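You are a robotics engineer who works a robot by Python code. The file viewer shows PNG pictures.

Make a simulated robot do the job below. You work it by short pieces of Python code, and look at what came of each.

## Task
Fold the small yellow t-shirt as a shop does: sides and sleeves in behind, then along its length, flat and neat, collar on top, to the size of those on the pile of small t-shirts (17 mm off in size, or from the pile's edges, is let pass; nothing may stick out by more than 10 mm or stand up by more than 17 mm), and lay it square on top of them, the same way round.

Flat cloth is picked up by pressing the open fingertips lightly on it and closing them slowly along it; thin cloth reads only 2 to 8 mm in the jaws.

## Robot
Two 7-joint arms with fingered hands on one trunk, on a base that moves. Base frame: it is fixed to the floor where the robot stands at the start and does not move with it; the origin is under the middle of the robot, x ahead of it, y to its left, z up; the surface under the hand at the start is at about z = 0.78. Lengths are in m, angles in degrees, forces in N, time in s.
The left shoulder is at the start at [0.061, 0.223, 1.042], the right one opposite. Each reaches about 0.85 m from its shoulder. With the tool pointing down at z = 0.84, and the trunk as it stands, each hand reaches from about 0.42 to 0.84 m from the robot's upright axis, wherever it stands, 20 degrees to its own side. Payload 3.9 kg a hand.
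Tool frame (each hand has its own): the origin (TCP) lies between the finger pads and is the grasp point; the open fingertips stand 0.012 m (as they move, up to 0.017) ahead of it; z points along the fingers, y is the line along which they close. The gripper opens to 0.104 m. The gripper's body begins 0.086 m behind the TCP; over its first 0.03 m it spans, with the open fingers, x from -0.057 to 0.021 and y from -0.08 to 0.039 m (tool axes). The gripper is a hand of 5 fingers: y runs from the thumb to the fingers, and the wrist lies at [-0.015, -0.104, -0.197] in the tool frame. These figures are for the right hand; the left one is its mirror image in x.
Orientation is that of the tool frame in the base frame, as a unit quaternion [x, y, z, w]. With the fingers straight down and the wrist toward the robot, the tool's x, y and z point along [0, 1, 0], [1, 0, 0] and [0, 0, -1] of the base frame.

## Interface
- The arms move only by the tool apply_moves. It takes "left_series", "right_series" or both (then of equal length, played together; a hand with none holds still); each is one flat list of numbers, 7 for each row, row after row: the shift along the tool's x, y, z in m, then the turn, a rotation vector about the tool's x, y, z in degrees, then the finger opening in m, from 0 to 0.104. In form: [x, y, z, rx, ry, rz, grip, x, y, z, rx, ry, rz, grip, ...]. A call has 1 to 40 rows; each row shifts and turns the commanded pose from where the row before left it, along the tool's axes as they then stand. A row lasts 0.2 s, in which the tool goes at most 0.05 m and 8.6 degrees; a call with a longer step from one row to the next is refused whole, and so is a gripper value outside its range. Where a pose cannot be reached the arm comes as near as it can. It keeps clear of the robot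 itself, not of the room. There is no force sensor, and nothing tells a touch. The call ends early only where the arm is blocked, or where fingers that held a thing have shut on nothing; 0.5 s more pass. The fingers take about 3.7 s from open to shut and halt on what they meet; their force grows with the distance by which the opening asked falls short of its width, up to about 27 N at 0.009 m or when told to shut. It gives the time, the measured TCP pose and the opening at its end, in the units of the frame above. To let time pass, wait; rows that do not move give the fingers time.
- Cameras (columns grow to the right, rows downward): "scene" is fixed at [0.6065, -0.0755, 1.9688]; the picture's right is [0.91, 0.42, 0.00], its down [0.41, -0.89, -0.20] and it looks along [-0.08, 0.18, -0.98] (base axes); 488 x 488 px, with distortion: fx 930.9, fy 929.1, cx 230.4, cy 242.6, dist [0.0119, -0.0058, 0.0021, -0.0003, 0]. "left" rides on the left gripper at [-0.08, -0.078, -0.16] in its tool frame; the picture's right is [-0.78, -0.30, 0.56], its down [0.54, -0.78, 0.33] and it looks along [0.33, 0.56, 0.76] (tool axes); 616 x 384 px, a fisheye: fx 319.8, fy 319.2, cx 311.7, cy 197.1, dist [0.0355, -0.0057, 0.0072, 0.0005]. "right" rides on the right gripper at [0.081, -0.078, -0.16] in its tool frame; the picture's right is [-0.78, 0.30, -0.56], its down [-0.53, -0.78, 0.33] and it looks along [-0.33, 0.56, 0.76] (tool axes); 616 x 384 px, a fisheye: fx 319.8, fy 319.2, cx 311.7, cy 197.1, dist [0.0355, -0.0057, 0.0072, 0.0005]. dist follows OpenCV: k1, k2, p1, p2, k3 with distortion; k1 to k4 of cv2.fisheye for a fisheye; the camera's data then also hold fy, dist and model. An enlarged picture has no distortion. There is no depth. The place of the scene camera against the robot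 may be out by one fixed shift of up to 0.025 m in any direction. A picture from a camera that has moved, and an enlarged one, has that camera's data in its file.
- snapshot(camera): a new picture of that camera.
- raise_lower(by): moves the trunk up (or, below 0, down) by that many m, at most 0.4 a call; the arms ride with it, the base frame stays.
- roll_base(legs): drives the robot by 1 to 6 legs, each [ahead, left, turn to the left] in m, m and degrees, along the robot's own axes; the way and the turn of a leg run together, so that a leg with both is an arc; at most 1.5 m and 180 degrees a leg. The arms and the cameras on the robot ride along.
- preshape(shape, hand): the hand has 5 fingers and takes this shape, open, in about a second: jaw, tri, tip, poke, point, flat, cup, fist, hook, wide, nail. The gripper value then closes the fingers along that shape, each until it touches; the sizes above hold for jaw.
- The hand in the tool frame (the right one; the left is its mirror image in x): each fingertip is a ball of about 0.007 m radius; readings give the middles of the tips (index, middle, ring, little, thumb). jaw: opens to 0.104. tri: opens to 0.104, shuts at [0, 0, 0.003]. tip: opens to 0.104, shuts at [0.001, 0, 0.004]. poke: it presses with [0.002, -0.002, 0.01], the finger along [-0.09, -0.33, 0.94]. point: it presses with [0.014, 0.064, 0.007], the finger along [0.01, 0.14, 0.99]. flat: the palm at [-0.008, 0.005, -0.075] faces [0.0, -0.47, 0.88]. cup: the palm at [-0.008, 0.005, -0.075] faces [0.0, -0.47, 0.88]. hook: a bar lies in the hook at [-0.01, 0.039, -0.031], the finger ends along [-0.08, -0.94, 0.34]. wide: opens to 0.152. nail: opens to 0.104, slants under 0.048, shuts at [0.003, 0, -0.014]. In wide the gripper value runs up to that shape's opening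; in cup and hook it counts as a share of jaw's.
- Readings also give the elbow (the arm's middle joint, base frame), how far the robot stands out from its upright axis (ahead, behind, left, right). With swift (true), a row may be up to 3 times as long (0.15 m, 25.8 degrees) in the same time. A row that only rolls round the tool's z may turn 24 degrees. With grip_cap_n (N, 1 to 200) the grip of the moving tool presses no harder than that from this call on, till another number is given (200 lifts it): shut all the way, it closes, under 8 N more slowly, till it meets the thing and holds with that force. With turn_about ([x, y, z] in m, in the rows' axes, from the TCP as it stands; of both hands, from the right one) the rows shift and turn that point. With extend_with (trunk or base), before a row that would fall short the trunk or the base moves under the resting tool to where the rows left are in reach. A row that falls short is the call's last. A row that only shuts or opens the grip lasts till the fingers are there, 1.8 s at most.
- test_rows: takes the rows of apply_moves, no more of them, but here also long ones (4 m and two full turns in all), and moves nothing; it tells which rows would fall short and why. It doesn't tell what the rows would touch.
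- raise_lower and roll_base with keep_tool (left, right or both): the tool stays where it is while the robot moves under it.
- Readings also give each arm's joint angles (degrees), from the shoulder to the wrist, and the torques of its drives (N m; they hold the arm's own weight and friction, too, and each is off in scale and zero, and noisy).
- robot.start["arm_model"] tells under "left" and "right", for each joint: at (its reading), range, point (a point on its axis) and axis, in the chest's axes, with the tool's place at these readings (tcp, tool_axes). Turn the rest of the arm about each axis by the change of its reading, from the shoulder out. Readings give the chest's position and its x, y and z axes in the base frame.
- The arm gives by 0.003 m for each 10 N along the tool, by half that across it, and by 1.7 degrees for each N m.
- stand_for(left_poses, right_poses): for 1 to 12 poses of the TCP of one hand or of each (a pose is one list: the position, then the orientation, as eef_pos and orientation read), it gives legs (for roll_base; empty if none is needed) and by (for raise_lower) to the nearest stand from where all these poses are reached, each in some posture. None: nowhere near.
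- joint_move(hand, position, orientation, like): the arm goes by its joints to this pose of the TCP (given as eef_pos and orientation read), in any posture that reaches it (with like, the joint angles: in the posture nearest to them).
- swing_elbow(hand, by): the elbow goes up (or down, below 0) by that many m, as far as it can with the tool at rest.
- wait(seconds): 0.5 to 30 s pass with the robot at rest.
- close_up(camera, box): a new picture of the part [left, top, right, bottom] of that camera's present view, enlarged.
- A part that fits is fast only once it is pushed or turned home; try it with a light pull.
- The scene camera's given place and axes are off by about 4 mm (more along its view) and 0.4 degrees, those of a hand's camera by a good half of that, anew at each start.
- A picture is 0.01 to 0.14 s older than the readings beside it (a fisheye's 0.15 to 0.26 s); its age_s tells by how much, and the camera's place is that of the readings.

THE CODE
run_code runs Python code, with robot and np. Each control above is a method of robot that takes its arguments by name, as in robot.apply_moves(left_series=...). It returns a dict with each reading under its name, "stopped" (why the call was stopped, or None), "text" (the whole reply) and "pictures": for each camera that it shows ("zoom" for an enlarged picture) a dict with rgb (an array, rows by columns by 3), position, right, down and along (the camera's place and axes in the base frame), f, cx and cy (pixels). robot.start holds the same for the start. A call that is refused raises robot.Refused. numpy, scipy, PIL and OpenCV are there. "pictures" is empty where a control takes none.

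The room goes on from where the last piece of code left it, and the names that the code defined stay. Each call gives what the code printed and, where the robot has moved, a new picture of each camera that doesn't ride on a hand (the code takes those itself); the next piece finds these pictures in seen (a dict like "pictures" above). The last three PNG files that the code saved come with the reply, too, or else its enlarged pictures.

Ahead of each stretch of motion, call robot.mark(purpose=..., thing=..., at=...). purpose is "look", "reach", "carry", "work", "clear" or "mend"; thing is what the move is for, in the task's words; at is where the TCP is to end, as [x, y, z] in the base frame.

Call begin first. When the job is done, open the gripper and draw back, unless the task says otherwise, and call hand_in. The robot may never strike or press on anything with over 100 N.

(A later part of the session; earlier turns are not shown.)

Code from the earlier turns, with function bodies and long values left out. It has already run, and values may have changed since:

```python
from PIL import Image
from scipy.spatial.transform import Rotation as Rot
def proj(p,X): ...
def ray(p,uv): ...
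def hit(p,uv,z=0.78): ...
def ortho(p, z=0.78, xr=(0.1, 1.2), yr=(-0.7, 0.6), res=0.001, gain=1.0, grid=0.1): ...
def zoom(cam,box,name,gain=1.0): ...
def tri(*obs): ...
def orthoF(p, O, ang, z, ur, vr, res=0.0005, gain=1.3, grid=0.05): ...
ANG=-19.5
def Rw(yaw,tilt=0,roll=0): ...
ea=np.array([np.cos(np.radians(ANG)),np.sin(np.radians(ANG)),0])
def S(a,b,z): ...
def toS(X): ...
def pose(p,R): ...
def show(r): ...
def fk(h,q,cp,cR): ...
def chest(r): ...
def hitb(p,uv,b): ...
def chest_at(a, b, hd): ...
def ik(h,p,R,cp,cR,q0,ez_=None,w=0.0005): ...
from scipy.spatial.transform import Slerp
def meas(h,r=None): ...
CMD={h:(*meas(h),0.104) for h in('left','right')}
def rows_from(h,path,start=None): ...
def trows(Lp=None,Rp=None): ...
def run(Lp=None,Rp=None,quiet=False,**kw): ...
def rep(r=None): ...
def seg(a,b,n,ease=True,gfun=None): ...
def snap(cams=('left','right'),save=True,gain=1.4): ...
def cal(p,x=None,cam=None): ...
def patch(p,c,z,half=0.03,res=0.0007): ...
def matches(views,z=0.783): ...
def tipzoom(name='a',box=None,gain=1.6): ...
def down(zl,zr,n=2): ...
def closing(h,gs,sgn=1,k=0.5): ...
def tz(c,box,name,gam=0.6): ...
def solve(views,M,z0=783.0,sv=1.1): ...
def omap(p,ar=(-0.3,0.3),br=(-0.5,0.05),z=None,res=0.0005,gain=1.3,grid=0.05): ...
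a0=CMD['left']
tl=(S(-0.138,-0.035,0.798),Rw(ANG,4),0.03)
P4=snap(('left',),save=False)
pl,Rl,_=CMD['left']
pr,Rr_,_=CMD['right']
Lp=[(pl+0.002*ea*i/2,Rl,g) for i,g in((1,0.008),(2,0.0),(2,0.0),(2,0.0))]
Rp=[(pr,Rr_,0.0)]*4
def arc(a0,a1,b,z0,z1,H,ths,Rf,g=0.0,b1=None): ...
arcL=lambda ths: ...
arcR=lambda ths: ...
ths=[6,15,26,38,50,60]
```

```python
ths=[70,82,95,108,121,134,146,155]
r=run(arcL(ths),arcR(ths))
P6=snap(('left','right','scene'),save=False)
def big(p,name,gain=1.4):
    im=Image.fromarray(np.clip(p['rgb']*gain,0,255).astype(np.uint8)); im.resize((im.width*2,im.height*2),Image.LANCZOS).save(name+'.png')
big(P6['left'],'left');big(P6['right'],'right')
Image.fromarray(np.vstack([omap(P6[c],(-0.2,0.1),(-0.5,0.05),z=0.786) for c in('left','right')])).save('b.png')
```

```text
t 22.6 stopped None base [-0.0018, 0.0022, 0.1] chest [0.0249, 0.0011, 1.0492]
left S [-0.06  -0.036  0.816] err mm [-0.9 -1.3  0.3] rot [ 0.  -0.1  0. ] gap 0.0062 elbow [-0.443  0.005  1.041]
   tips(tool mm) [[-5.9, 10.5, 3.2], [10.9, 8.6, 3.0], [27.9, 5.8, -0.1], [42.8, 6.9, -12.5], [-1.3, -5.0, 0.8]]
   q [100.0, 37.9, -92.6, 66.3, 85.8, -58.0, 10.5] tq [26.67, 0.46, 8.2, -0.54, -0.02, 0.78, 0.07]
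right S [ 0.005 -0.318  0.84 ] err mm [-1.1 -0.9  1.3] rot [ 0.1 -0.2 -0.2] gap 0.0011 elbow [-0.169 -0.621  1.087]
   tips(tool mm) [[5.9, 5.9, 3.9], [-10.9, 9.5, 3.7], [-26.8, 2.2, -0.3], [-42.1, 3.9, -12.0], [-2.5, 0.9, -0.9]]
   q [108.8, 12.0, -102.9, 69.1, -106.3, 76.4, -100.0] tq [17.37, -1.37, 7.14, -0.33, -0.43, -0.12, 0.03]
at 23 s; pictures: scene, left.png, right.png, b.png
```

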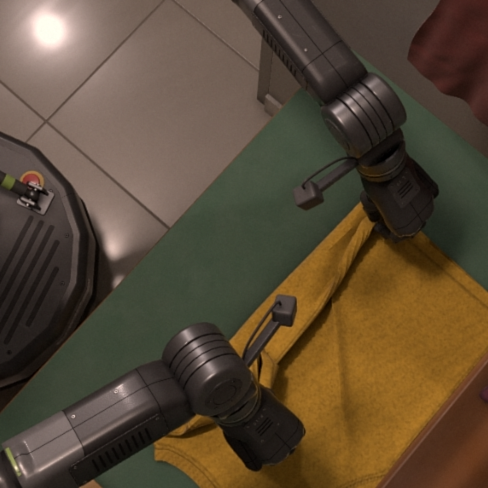

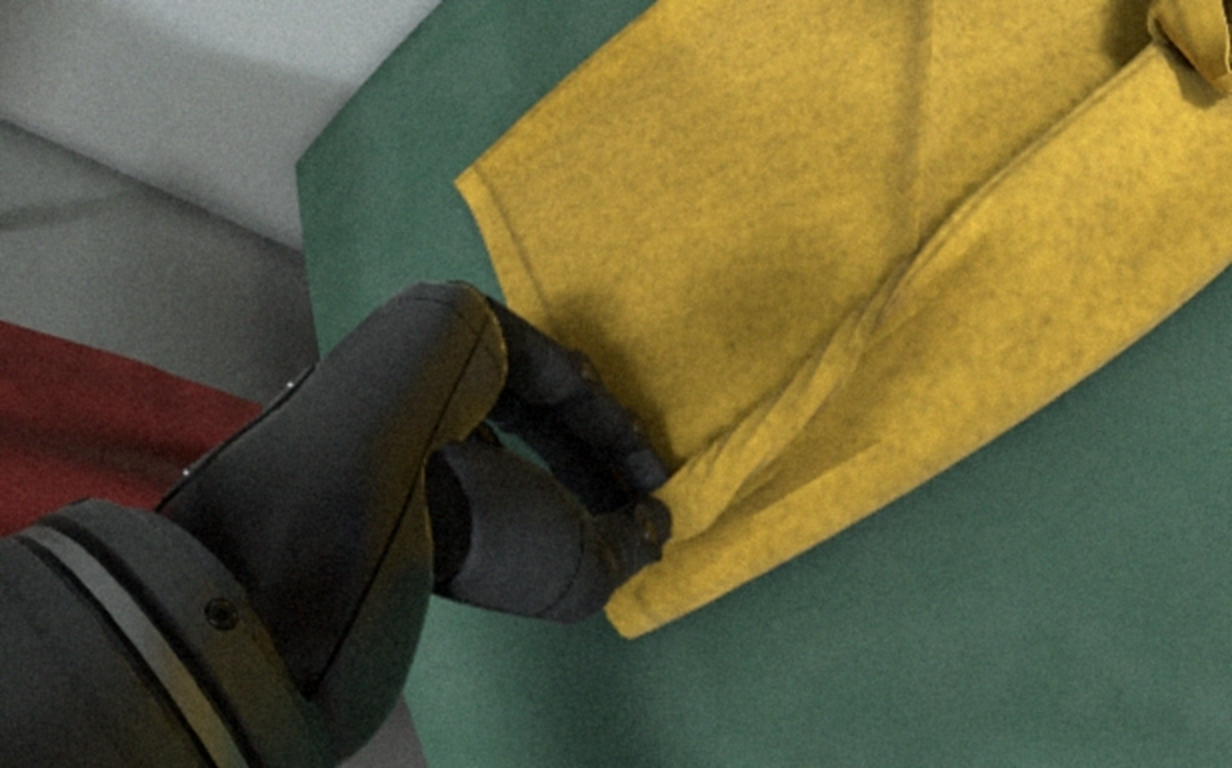

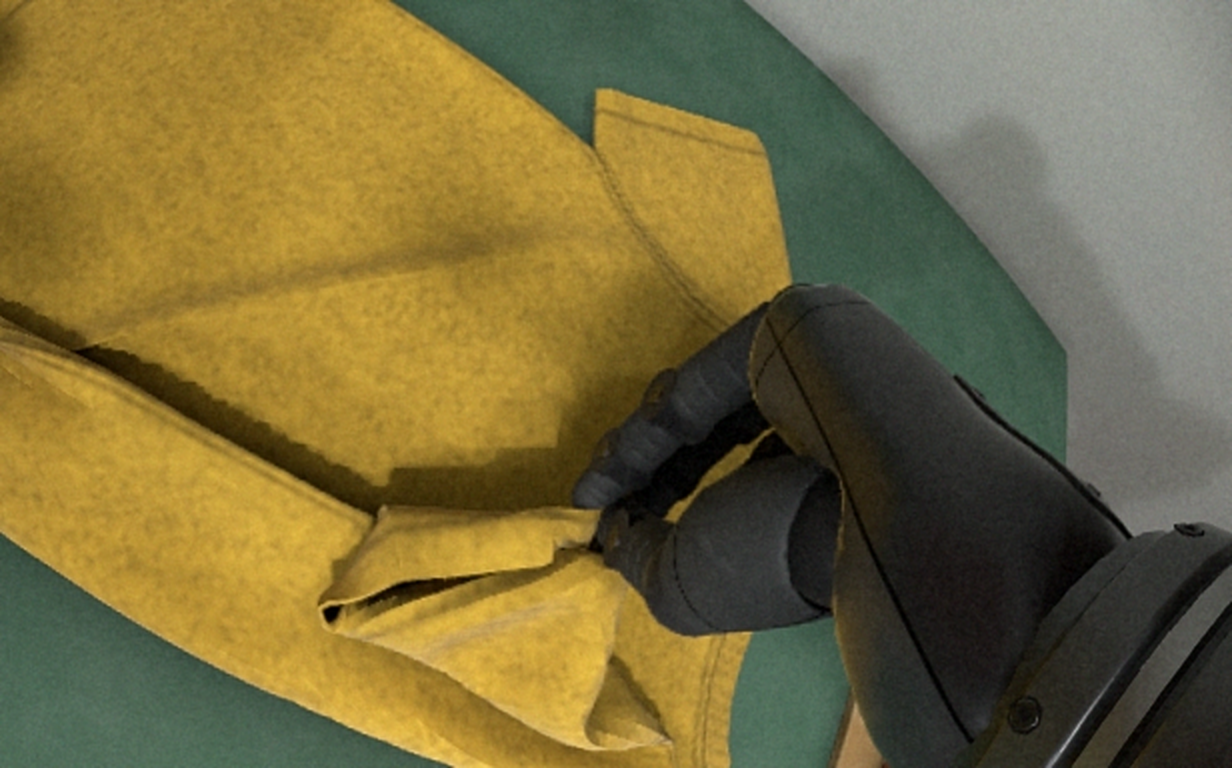

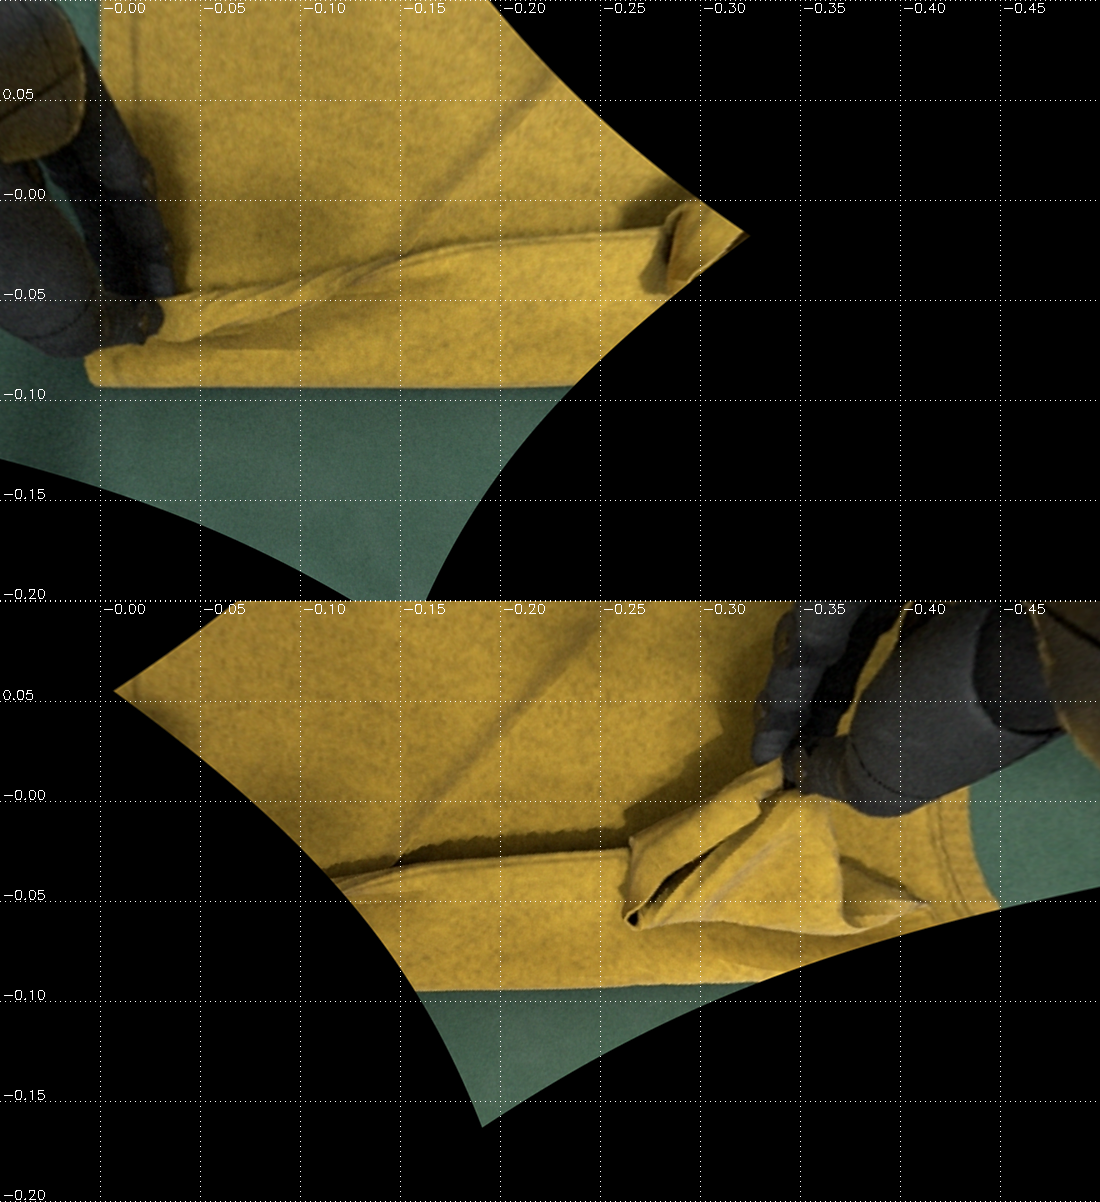

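```python
Lp=seg(CMD['left'],(S(-0.051,-0.035,0.803),Rw(ANG,-10),0.0),4)
Rp=seg(CMD['right'],(S(0.024,-0.317,0.803),Rw(ANG,-10),0.0),4)
r=run(Lp,Rp)
def look(ar=(-0.2,0.1),br=(-0.5,0.05),z=0.786,cams=('left','right','scene'),res=0.0005,raw=True):
    Pn=snap(cams,save=False)
    if raw:
        for c in cams:
            if c!='scene': big(Pn[c],c)
    Image.fromarray(np.vstack([omap(Pn[c],ar,br,z=z,res=res) for c in cams])).save('b.png'); return Pn
P7=look(ar=(-0.13,0.1))
```

```text
t 23.9 stopped None base [-0.0018, 0.0022, 0.1] chest [0.025, 0.001, 1.0492]
left S [-0.052 -0.036  0.803] err mm [-0.7 -1.2  0.2] rot [-0.1 -0.1  0. ] gap 0.0062 elbow [-0.426 -0.01   1.035]
   tips(tool mm) [[-5.9, 10.5, 3.2], [10.9, 8.6, 3.0], [27.9, 5.8, -0.1], [42.8, 6.9, -12.5], [-1.3, -5.0, 0.8]]
   q [98.9, 34.0, -92.4, 59.8, 87.3, -59.7, 7.3] tq [27.11, 1.26, 6.91, -0.48, -0.1, 0.76, 0.05]
right S [ 0.023 -0.318  0.804] err mm [-1.1 -0.8  1.5] rot [-0.1  0.1 -0.1] gap 0.0011 elbow [-0.168 -0.611  1.064]
   tips(tool mm) [[5.9, 5.9, 3.9], [-10.9, 9.5, 3.7], [-26.8, 2.2, -0.3], [-42.1, 3.9, -12.0], [-2.5, 0.9, -0.9]]
   q [104.8, 10.3, -103.6, 62.5, -106.8, 72.7, -103.4] tq [17.29, -1.05, 6.62, -0.22, -0.51, -0.19, 0.11]
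at 24 s; pictures: scene, left.png, right.png, b.png
```

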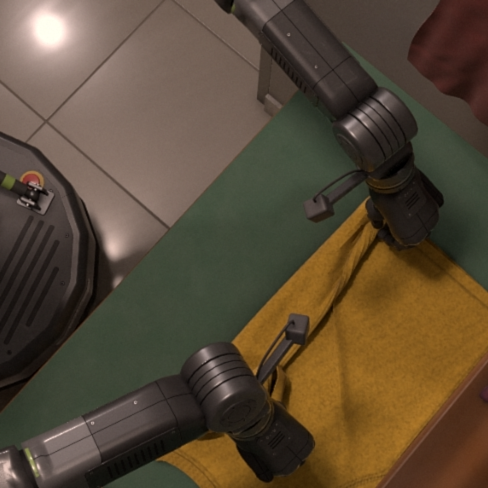

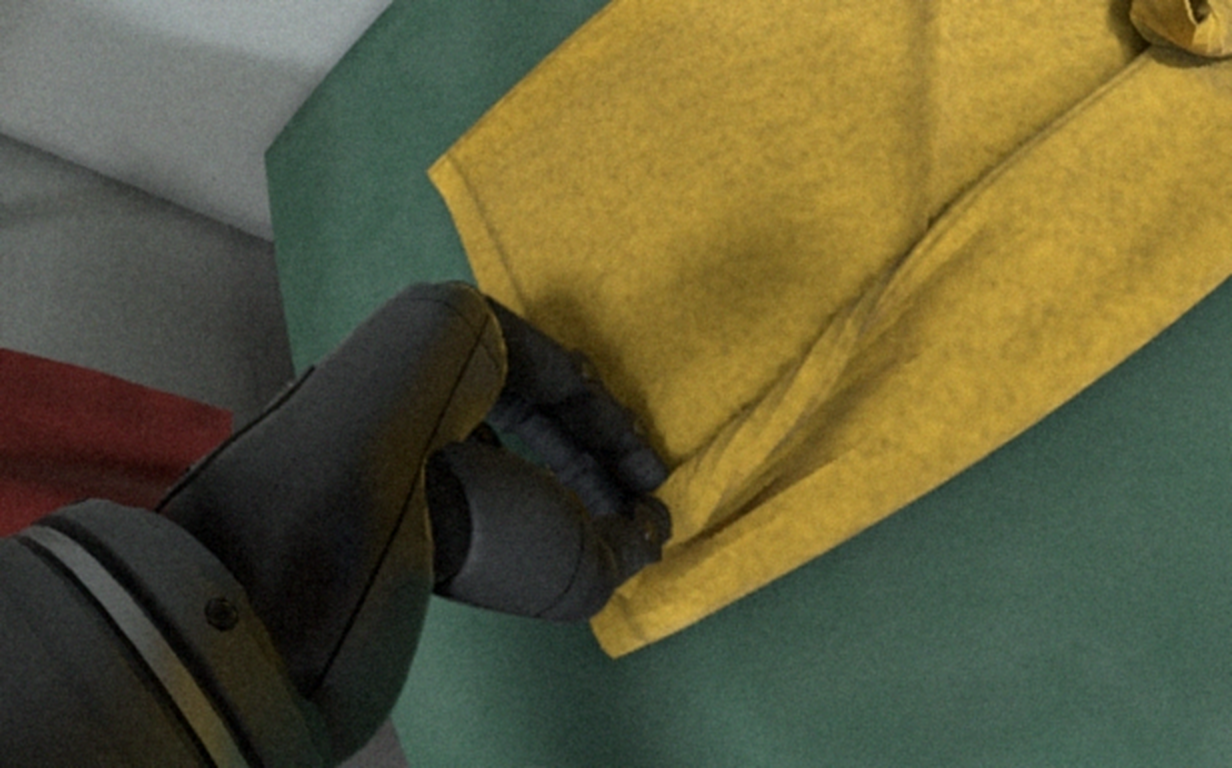

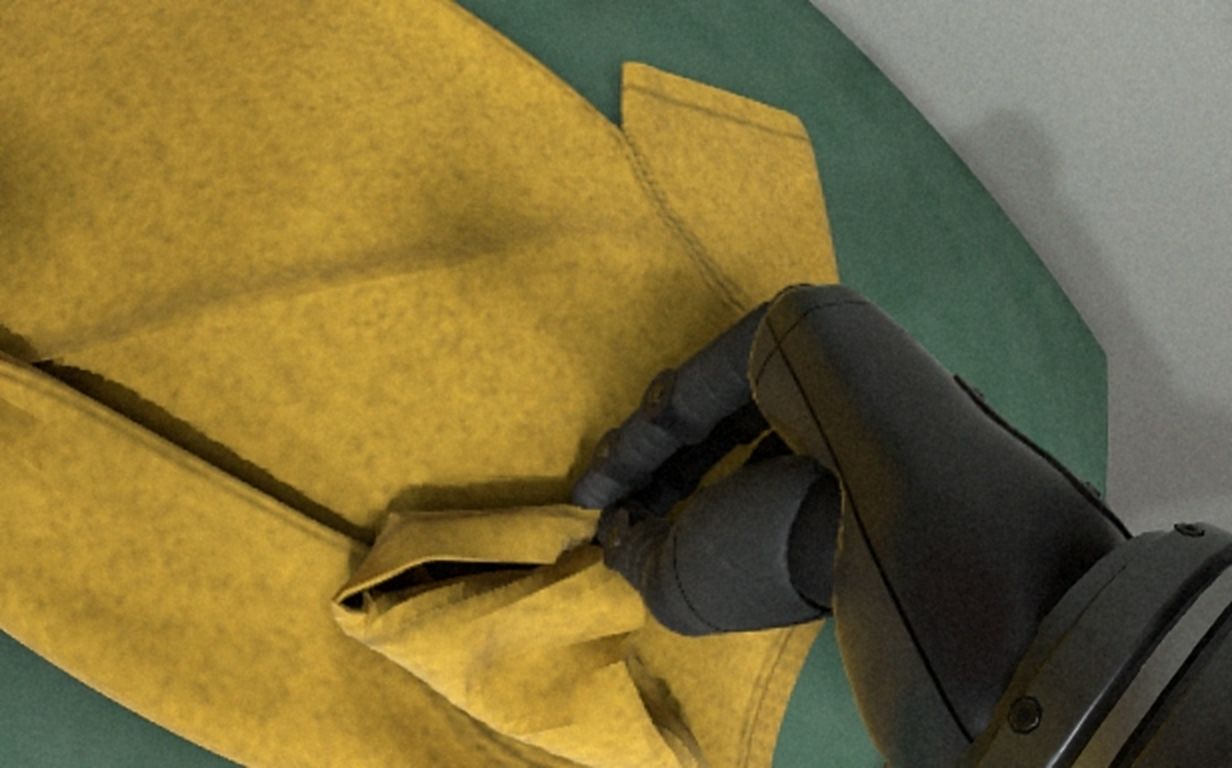

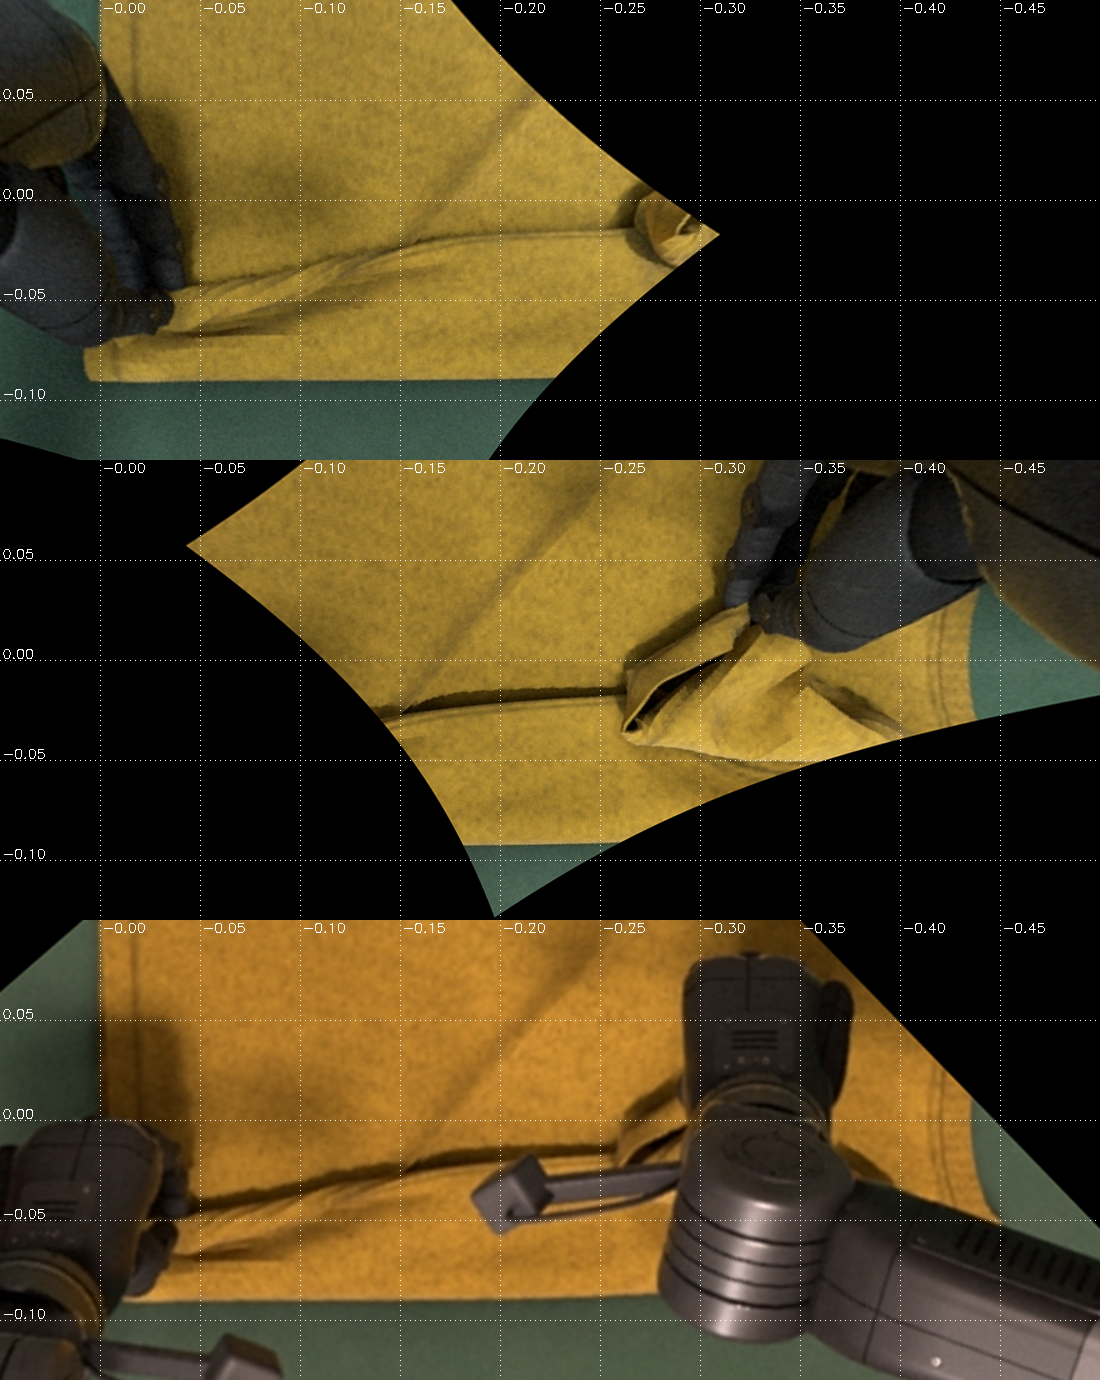

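```python
Lp=[(S(a,-0.035,z),Rw(ANG,t),g) for a,z,t,g in[(-0.050,0.803,-8,0.012),(-0.046,0.803,-5,0.02),(-0.039,0.802,-2,0.03),(-0.028,0.802,1,0.03),(-0.014,0.801,3,0.03),(0.0,0.801,4,0.03),(0.012,0.803,4,0.03),(0.02,0.812,3,0.03),(0.025,0.835,2,0.03),(0.027,0.865,0,0.03),(0.028,0.885,0,0.03)]]
Rp=[(S(a,b,z),Rw(ANG,t),g) for a,b,z,t,g in[(0.025,-0.317,0.803,-8,0.012),(0.029,-0.317,0.803,-5,0.02),(0.037,-0.316,0.803,-2,0.03),(0.05,-0.313,0.802,1,0.03),(0.066,-0.309,0.802,3,0.03),(0.082,-0.305,0.802,4,0.03),(0.096,-0.303,0.804,4,0.03),(0.105,-0.305,0.815,3,0.03),(0.108,-0.315,0.84,2,0.03),(0.108,-0.33,0.875,2,0.03),(0.105,-0.34,0.90,2,0.03)]]
robot.mark(purpose='clear',thing='near side of the yellow t-shirt',at=[float(v) for v in Rp[-1][0]])
r=robot.test_rows(left_series=rows_from('left',Lp),right_series=rows_from('right',Rp)); print(r['text'][:300])
if r['text'].startswith('every'):
    r=run(Lp,Rp); P8=look(ar=(-0.13,0.1))
```

```text
every row is in reach
left fingertips at the last pose, as now bent (base frame): [[0.769, 0.204, 0.883], [0.774, 0.221, 0.883], [0.776, 0.238, 0.886], [0.783, 0.252, 0.898], [0.757, 0.214, 0.885]]
right fingertips at the last pose, as now bent (base frame): [[0.74, -0.096, 0.898], [0.737, -0.113, 0
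t 27.5 stopped None base [-0.0018, 0.0022, 0.1] chest [0.0257, 0.0007, 1.0485]
left S [ 0.028 -0.036  0.886] err mm [-0.4 -0.8  1.2] rot [-0.2  0.   0.1] gap 0.0277 elbow [-0.381 -0.056  1.06 ]
   tips(tool mm) [[-6.3, 22.0, 3.7], [10.5, 22.3, 3.8], [28.0, 21.5, -0.7], [43.3, 24.2, -12.2], [0.6, -22.7, 2.9]]
   q [103.5, 22.7, -86.9, 39.7, 90.2, -57.8, -3.1] tq [29.94, -0.51, 6.3, -0.12, 0.22, 0.93, -0.04]
right S [ 0.104 -0.341  0.901] err mm [-1.4 -1.2  1.5] rot [ 0.   0.  -0.1] gap 0.0302 elbow [-0.172 -0.615  1.103]
   tips(tool mm) [[6.3, 22.4, 4.0], [-11.1, 22.4, 3.8], [-27.3, 22.7, -0.3], [-43.8, 24.6, -11.9], [0.1, -22.4, 3.0]]
   q [111.9, 10.9, -103.2, 54.6, -110.2, 70.6, -111.6] tq [18.06, -0.93, 6.08, -0.76, -0.61, -0.43, 0.0]
at 27 s; pictures: scene, left.png, right.png, b.png
```

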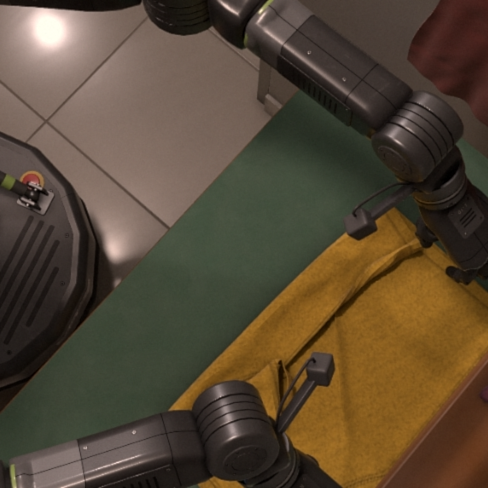

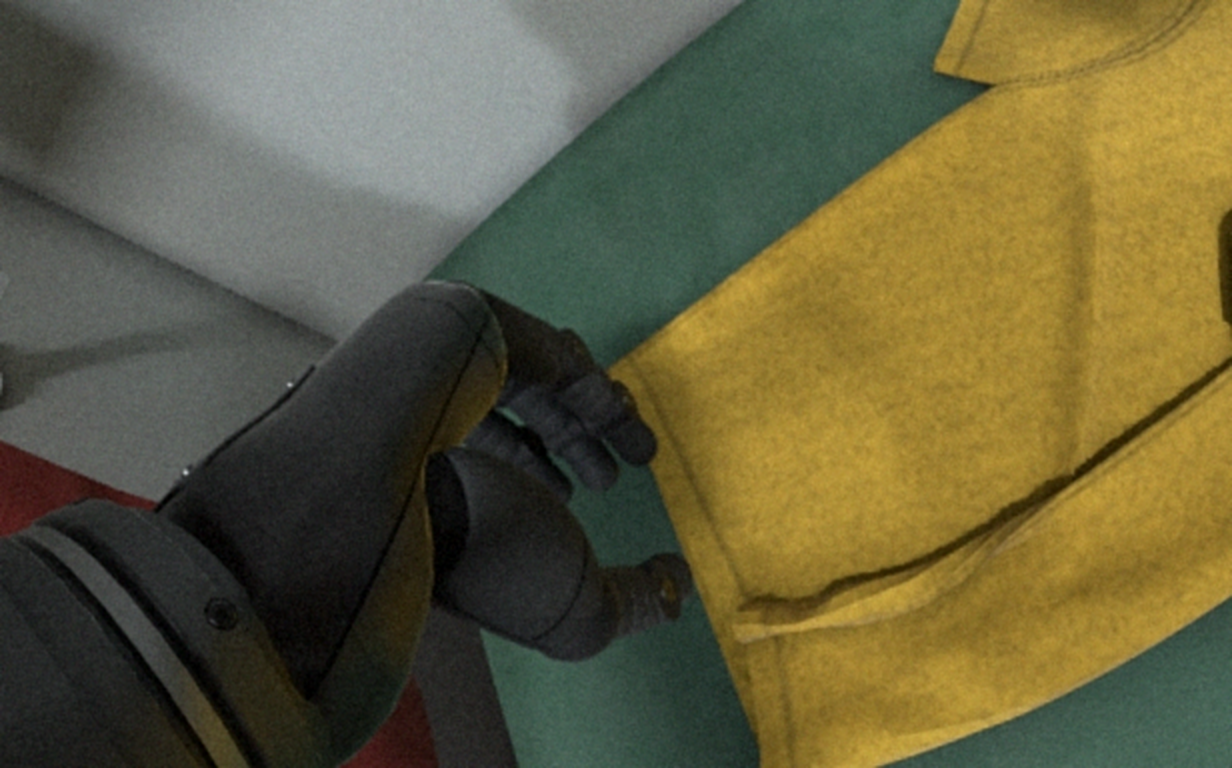

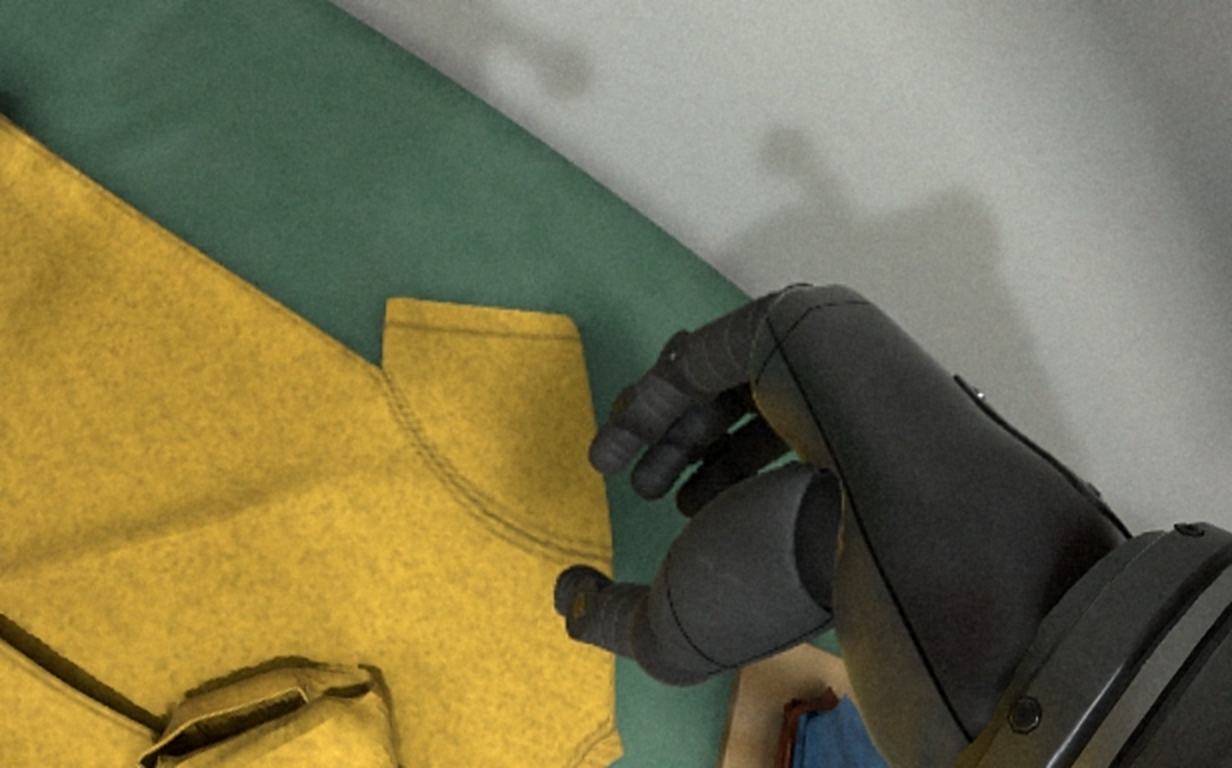

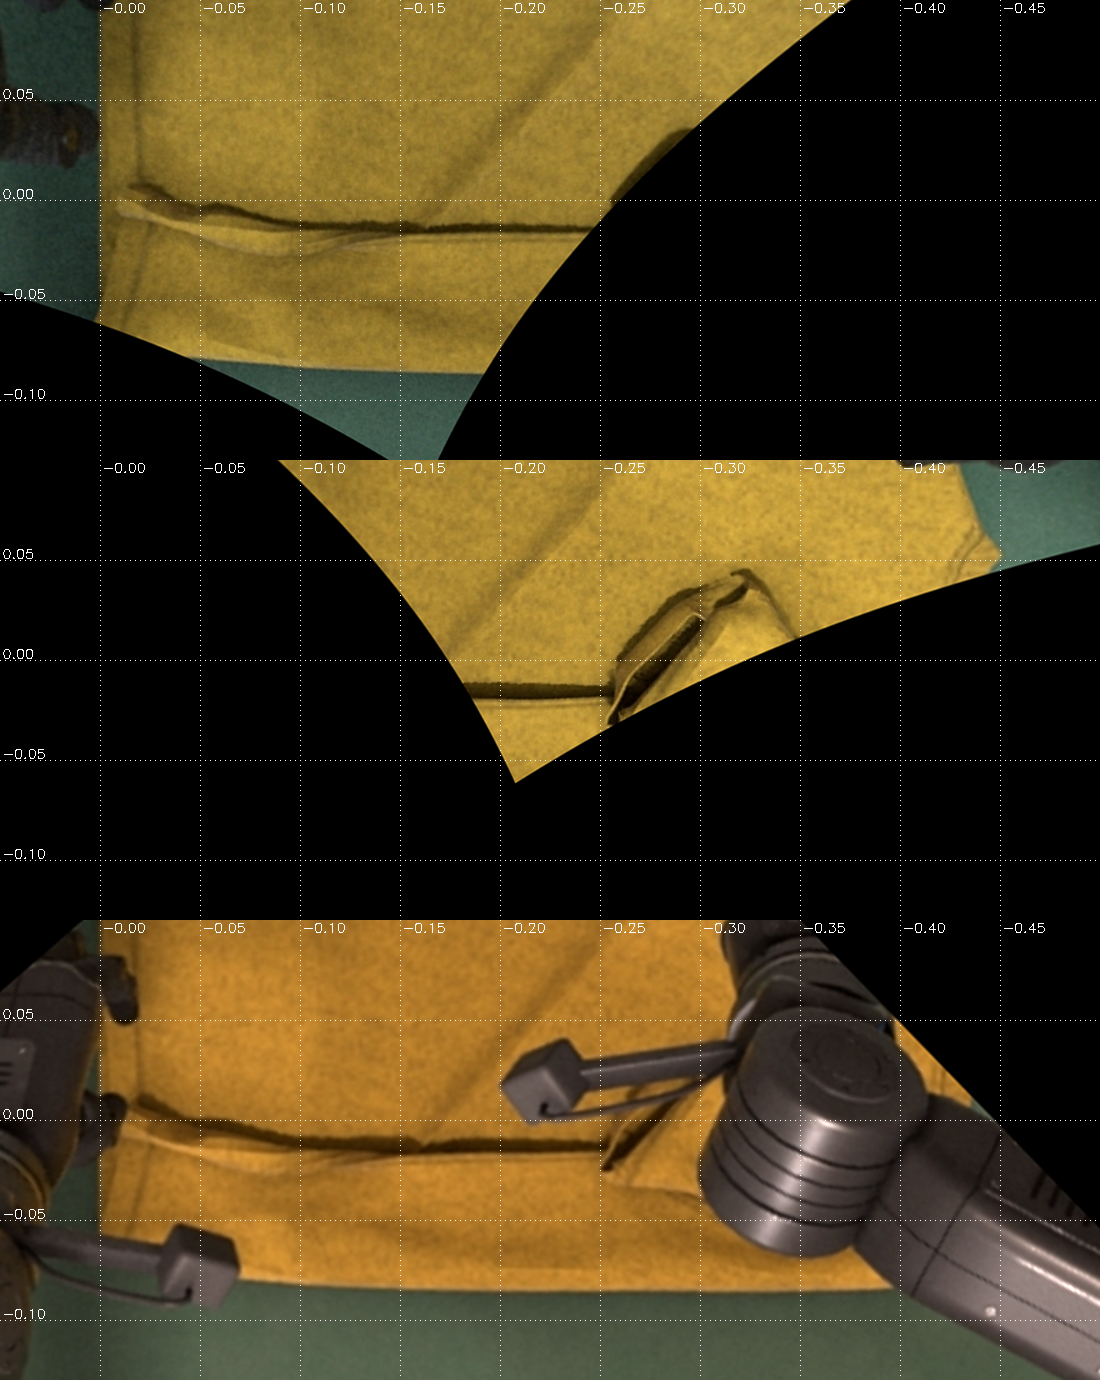

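```python
pa,ia=tz('left',[350,270,530,384],'a',gam=0.85)
pb,ib=tz('right',[50,310,250,384],'c',gam=0.85)
pc,ic=tz('left',[560,120,616,300],'d',gam=0.85)
```

```text
at 27 s; pictures: a.png, c.png, d.png
```

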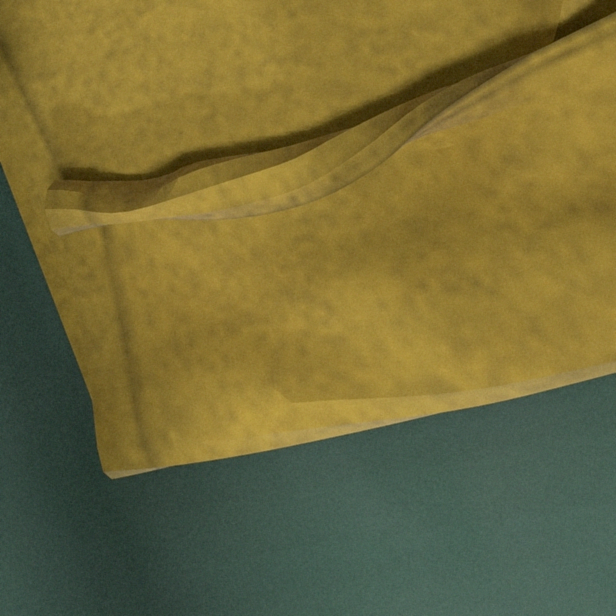

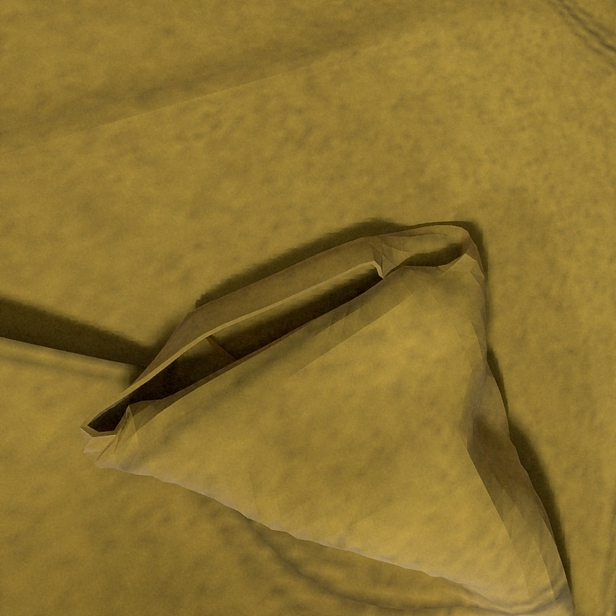

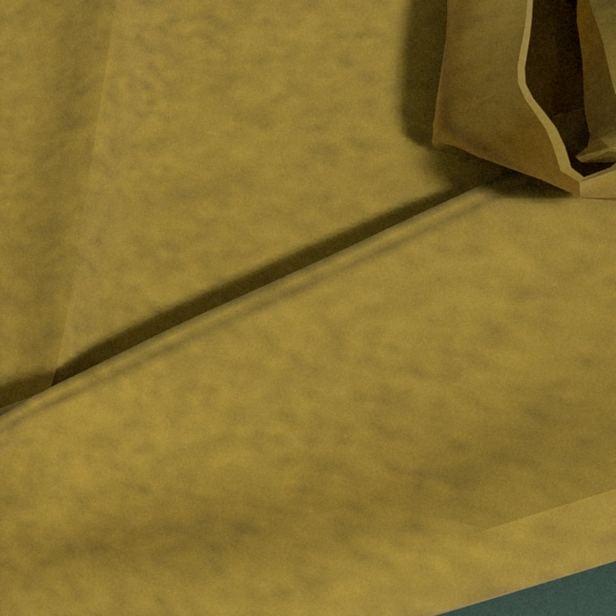

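```python
def T(*obs):
    X,e=tri(*[(cal(p),uv) for p,uv in obs]); return toS(X).round(4),e
print('corner',T((pb,(82,430)),(pc,(581,195))))
print('crease',T((pb,(189,311)),(pc,(434,146))))
print('armpit',T((pb,(143,371)),(pc,(515,172))))
def H(p,uv,z): return toS(hit(cal(p),uv,z)).round(4)
print(H(pb,[(475,245),(380,265),(470,445),(570,605),(245,515)],0.795))
print(H(pa,[(108,476),(48,185),(60,232),(300,205),(600,378)],0.787))
ps=robot.close_up(camera='scene',box=[200,300,360,460])['pictures']['zoom']; Image.fromarray(np.clip(ps['rgb']*1.5,0,255).astype(np.uint8)).save('a.png')
Image.fromarray(omap(pb,(-0.1,0.1),(-0.42,-0.2),z=0.795,res=0.0003,grid=0.02)).save('b.png')
```

```text
corner (array([-0.029, -0.254,  0.805]), [0.0004, 0.0004])
crease (array([-0.004, -0.258,  0.783]), [0.0002, 0.0002])
armpit (array([-0.018, -0.258,  0.793]), [0.0001, 0.0001])
[[ 0.038 -0.325  0.795]
 [ 0.023 -0.299  0.795]
 [-0.014 -0.353  0.795]
 [-0.045 -0.407  0.795]
 [-0.04  -0.301  0.795]]
[[-0.072  0.003  0.787]
 [ 0.008 -0.014  0.787]
 [-0.007 -0.012  0.787]
 [-0.028 -0.083  0.787]
 [-0.085 -0.122  0.787]]
at 27 s; pictures: a.png, b.png
```

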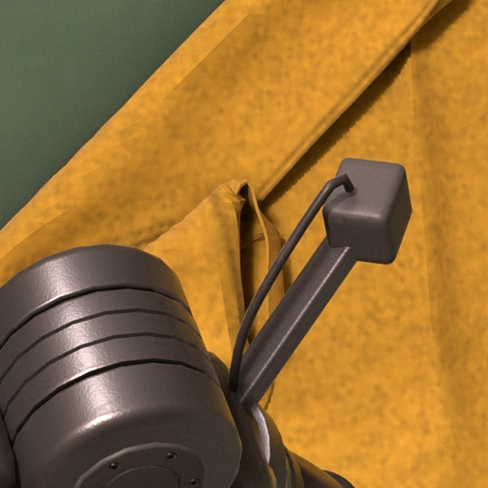

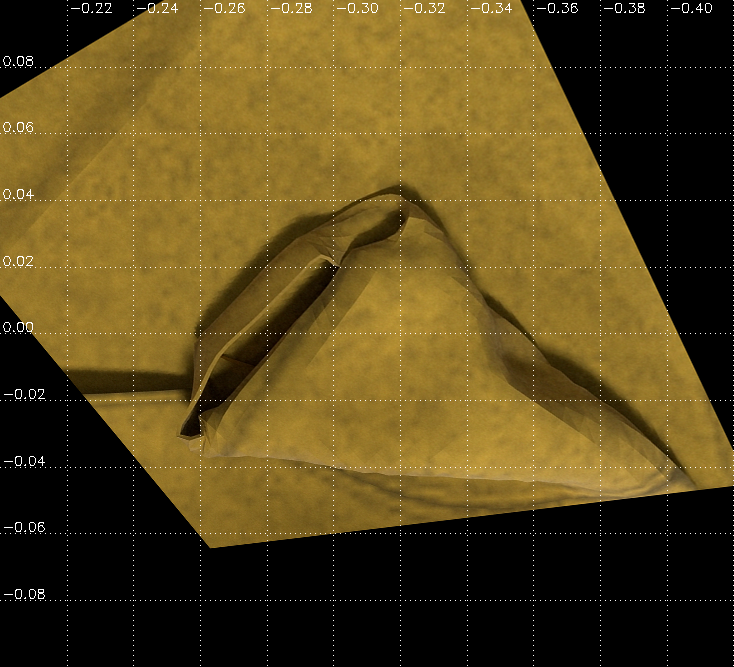

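```python
TIP={'right':np.array([-0.0025,0.0224,0.004]),'left':np.array([0.0022,0.0222,0.0038])}
def tp(h,a,b,zb,yaw,tilt,g=0.03,tip=None):
    R=Rw(ANG+yaw,tilt); return (S(a,b,zb+0.007-0.0012)-R@(TIP[h] if tip is None else tip),R,g)
def spline(h,keys,ns):
    # smooth path through key poses; ns rows per leg
    from scipy.interpolate import PchipInterpolator
    K=[CMD[h]]+keys; t=np.r_[0,np.cumsum(ns)]
    pos=PchipInterpolator(t,np.array([k[0] for k in K])); sl=Slerp(t,Rot.from_matrix([k[1] for k in K]))
    out=[]
    for i in range(1,t[-1]+1):
        j=np.searchsorted(t,i); out.append((pos(i),sl(i).as_matrix(),K[j][2]))
    return out
Lp=spline('left',[tp('left',-0.028,-0.035,0.815,0,-8),tp('left',-0.033,-0.035,0.7845,0,-10)],[5,3])
Rp=spline('right',[tp('right',-0.008,-0.298,0.825,30,-8),tp('right',-0.012,-0.298,0.786,35,-10)],[5,3])
robot.mark(purpose='mend',thing='near sleeve and hem of the yellow t-shirt (smooth flat)',at=[float(v) for v in tp('right',0.04,-0.298,0.785,35,-10)[0]])
r=run(Lp,Rp)
Lp=spline('left',[tp('left',-0.055,-0.035,0.7845,0,-10)],[5]); Rp=spline('right',[tp('right',0.020,-0.297,0.7855,35,-10)],[5])
r=run(Lp,Rp)
P9=look(ar=(-0.13,0.1))
```

```text
t 29.7 stopped None base [-0.0018, 0.0022, 0.1] chest [0.0253, 0.0009, 1.0476]
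left S [-0.056 -0.038  0.8  ] err mm [-1.4 -0.6  2. ] rot [-0.2 -0.1  0. ] gap 0.0277 elbow [-0.43  -0.006  1.033]
   tips(tool mm) [[-6.3, 22.0, 3.7], [10.5, 22.3, 3.8], [28.0, 21.5, -0.7], [43.3, 24.2, -12.2], [0.6, -22.7, 2.9]]
   q [98.8, 34.9, -92.3, 61.7, 86.5, -59.5, 8.4] tq [24.23, 0.2, 6.98, -0.76, 0.08, 0.52, 0.0]
right S [-0.033 -0.309  0.801] err mm [-1.7 -1.2  1.6] rot [-0.2  0.  -0. ] gap 0.0302 elbow [-0.161 -0.652  1.066]
   tips(tool mm) [[6.3, 22.4, 4.0], [-11.1, 22.4, 3.8], [-27.3, 22.7, -0.3], [-43.8, 24.6, -11.9], [0.1, -22.4, 3.0]]
   q [105.6, 17.7, -102.9, 78.1, -103.9, 61.2, -129.1] tq [15.75, -1.14, 7.57, 0.12, -0.25, -0.29, 0.05]
t 31.2 stopped None base [-0.0018, 0.0022, 0.1] chest [0.0254, 0.0009, 1.0475]
left S [-0.077 -0.038  0.8  ] err mm [-1.  -1.   1.8] rot [-0.2  0.   0. ] gap 0.0308 elbow [-0.45   0.009  1.034]
   tips(tool mm) [[-5.4, 21.7, 3.3], [10.5, 22.3, 3.8], [28.0, 21.5, -0.7], [43.3, 24.2, -12.2], [0.6, -22.7, 2.9]]
   q [98.9, 39.4, -92.6, 69.1, 84.7, -59.5, 11.9] tq [24.08, 0.31, 7.03, -0.68, 0.12, 0.09, -0.02]
right S [-0.    -0.308  0.801] err mm [-1.2 -0.9  1.7] rot [-0.  0. -0.] gap 0.0294 elbow [-0.162 -0.64   1.059]
   tips(tool mm) [[6.3, 22.4, 4.0], [-11.1, 22.4, 3.8], [-27.3, 22.7, -0.3], [-43.8, 24.6, -11.9], [0.1, -22.4, 3.0]]
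   q [104.2, 15.7, -101.8, 69.1, -101.1, 60.3, -136.8] tq [16.45, -1.33, 6.88, 0.16, -0.36, -0.58, 0.08]
at 31 s; pictures: scene, left.png, right.png, b.png
```

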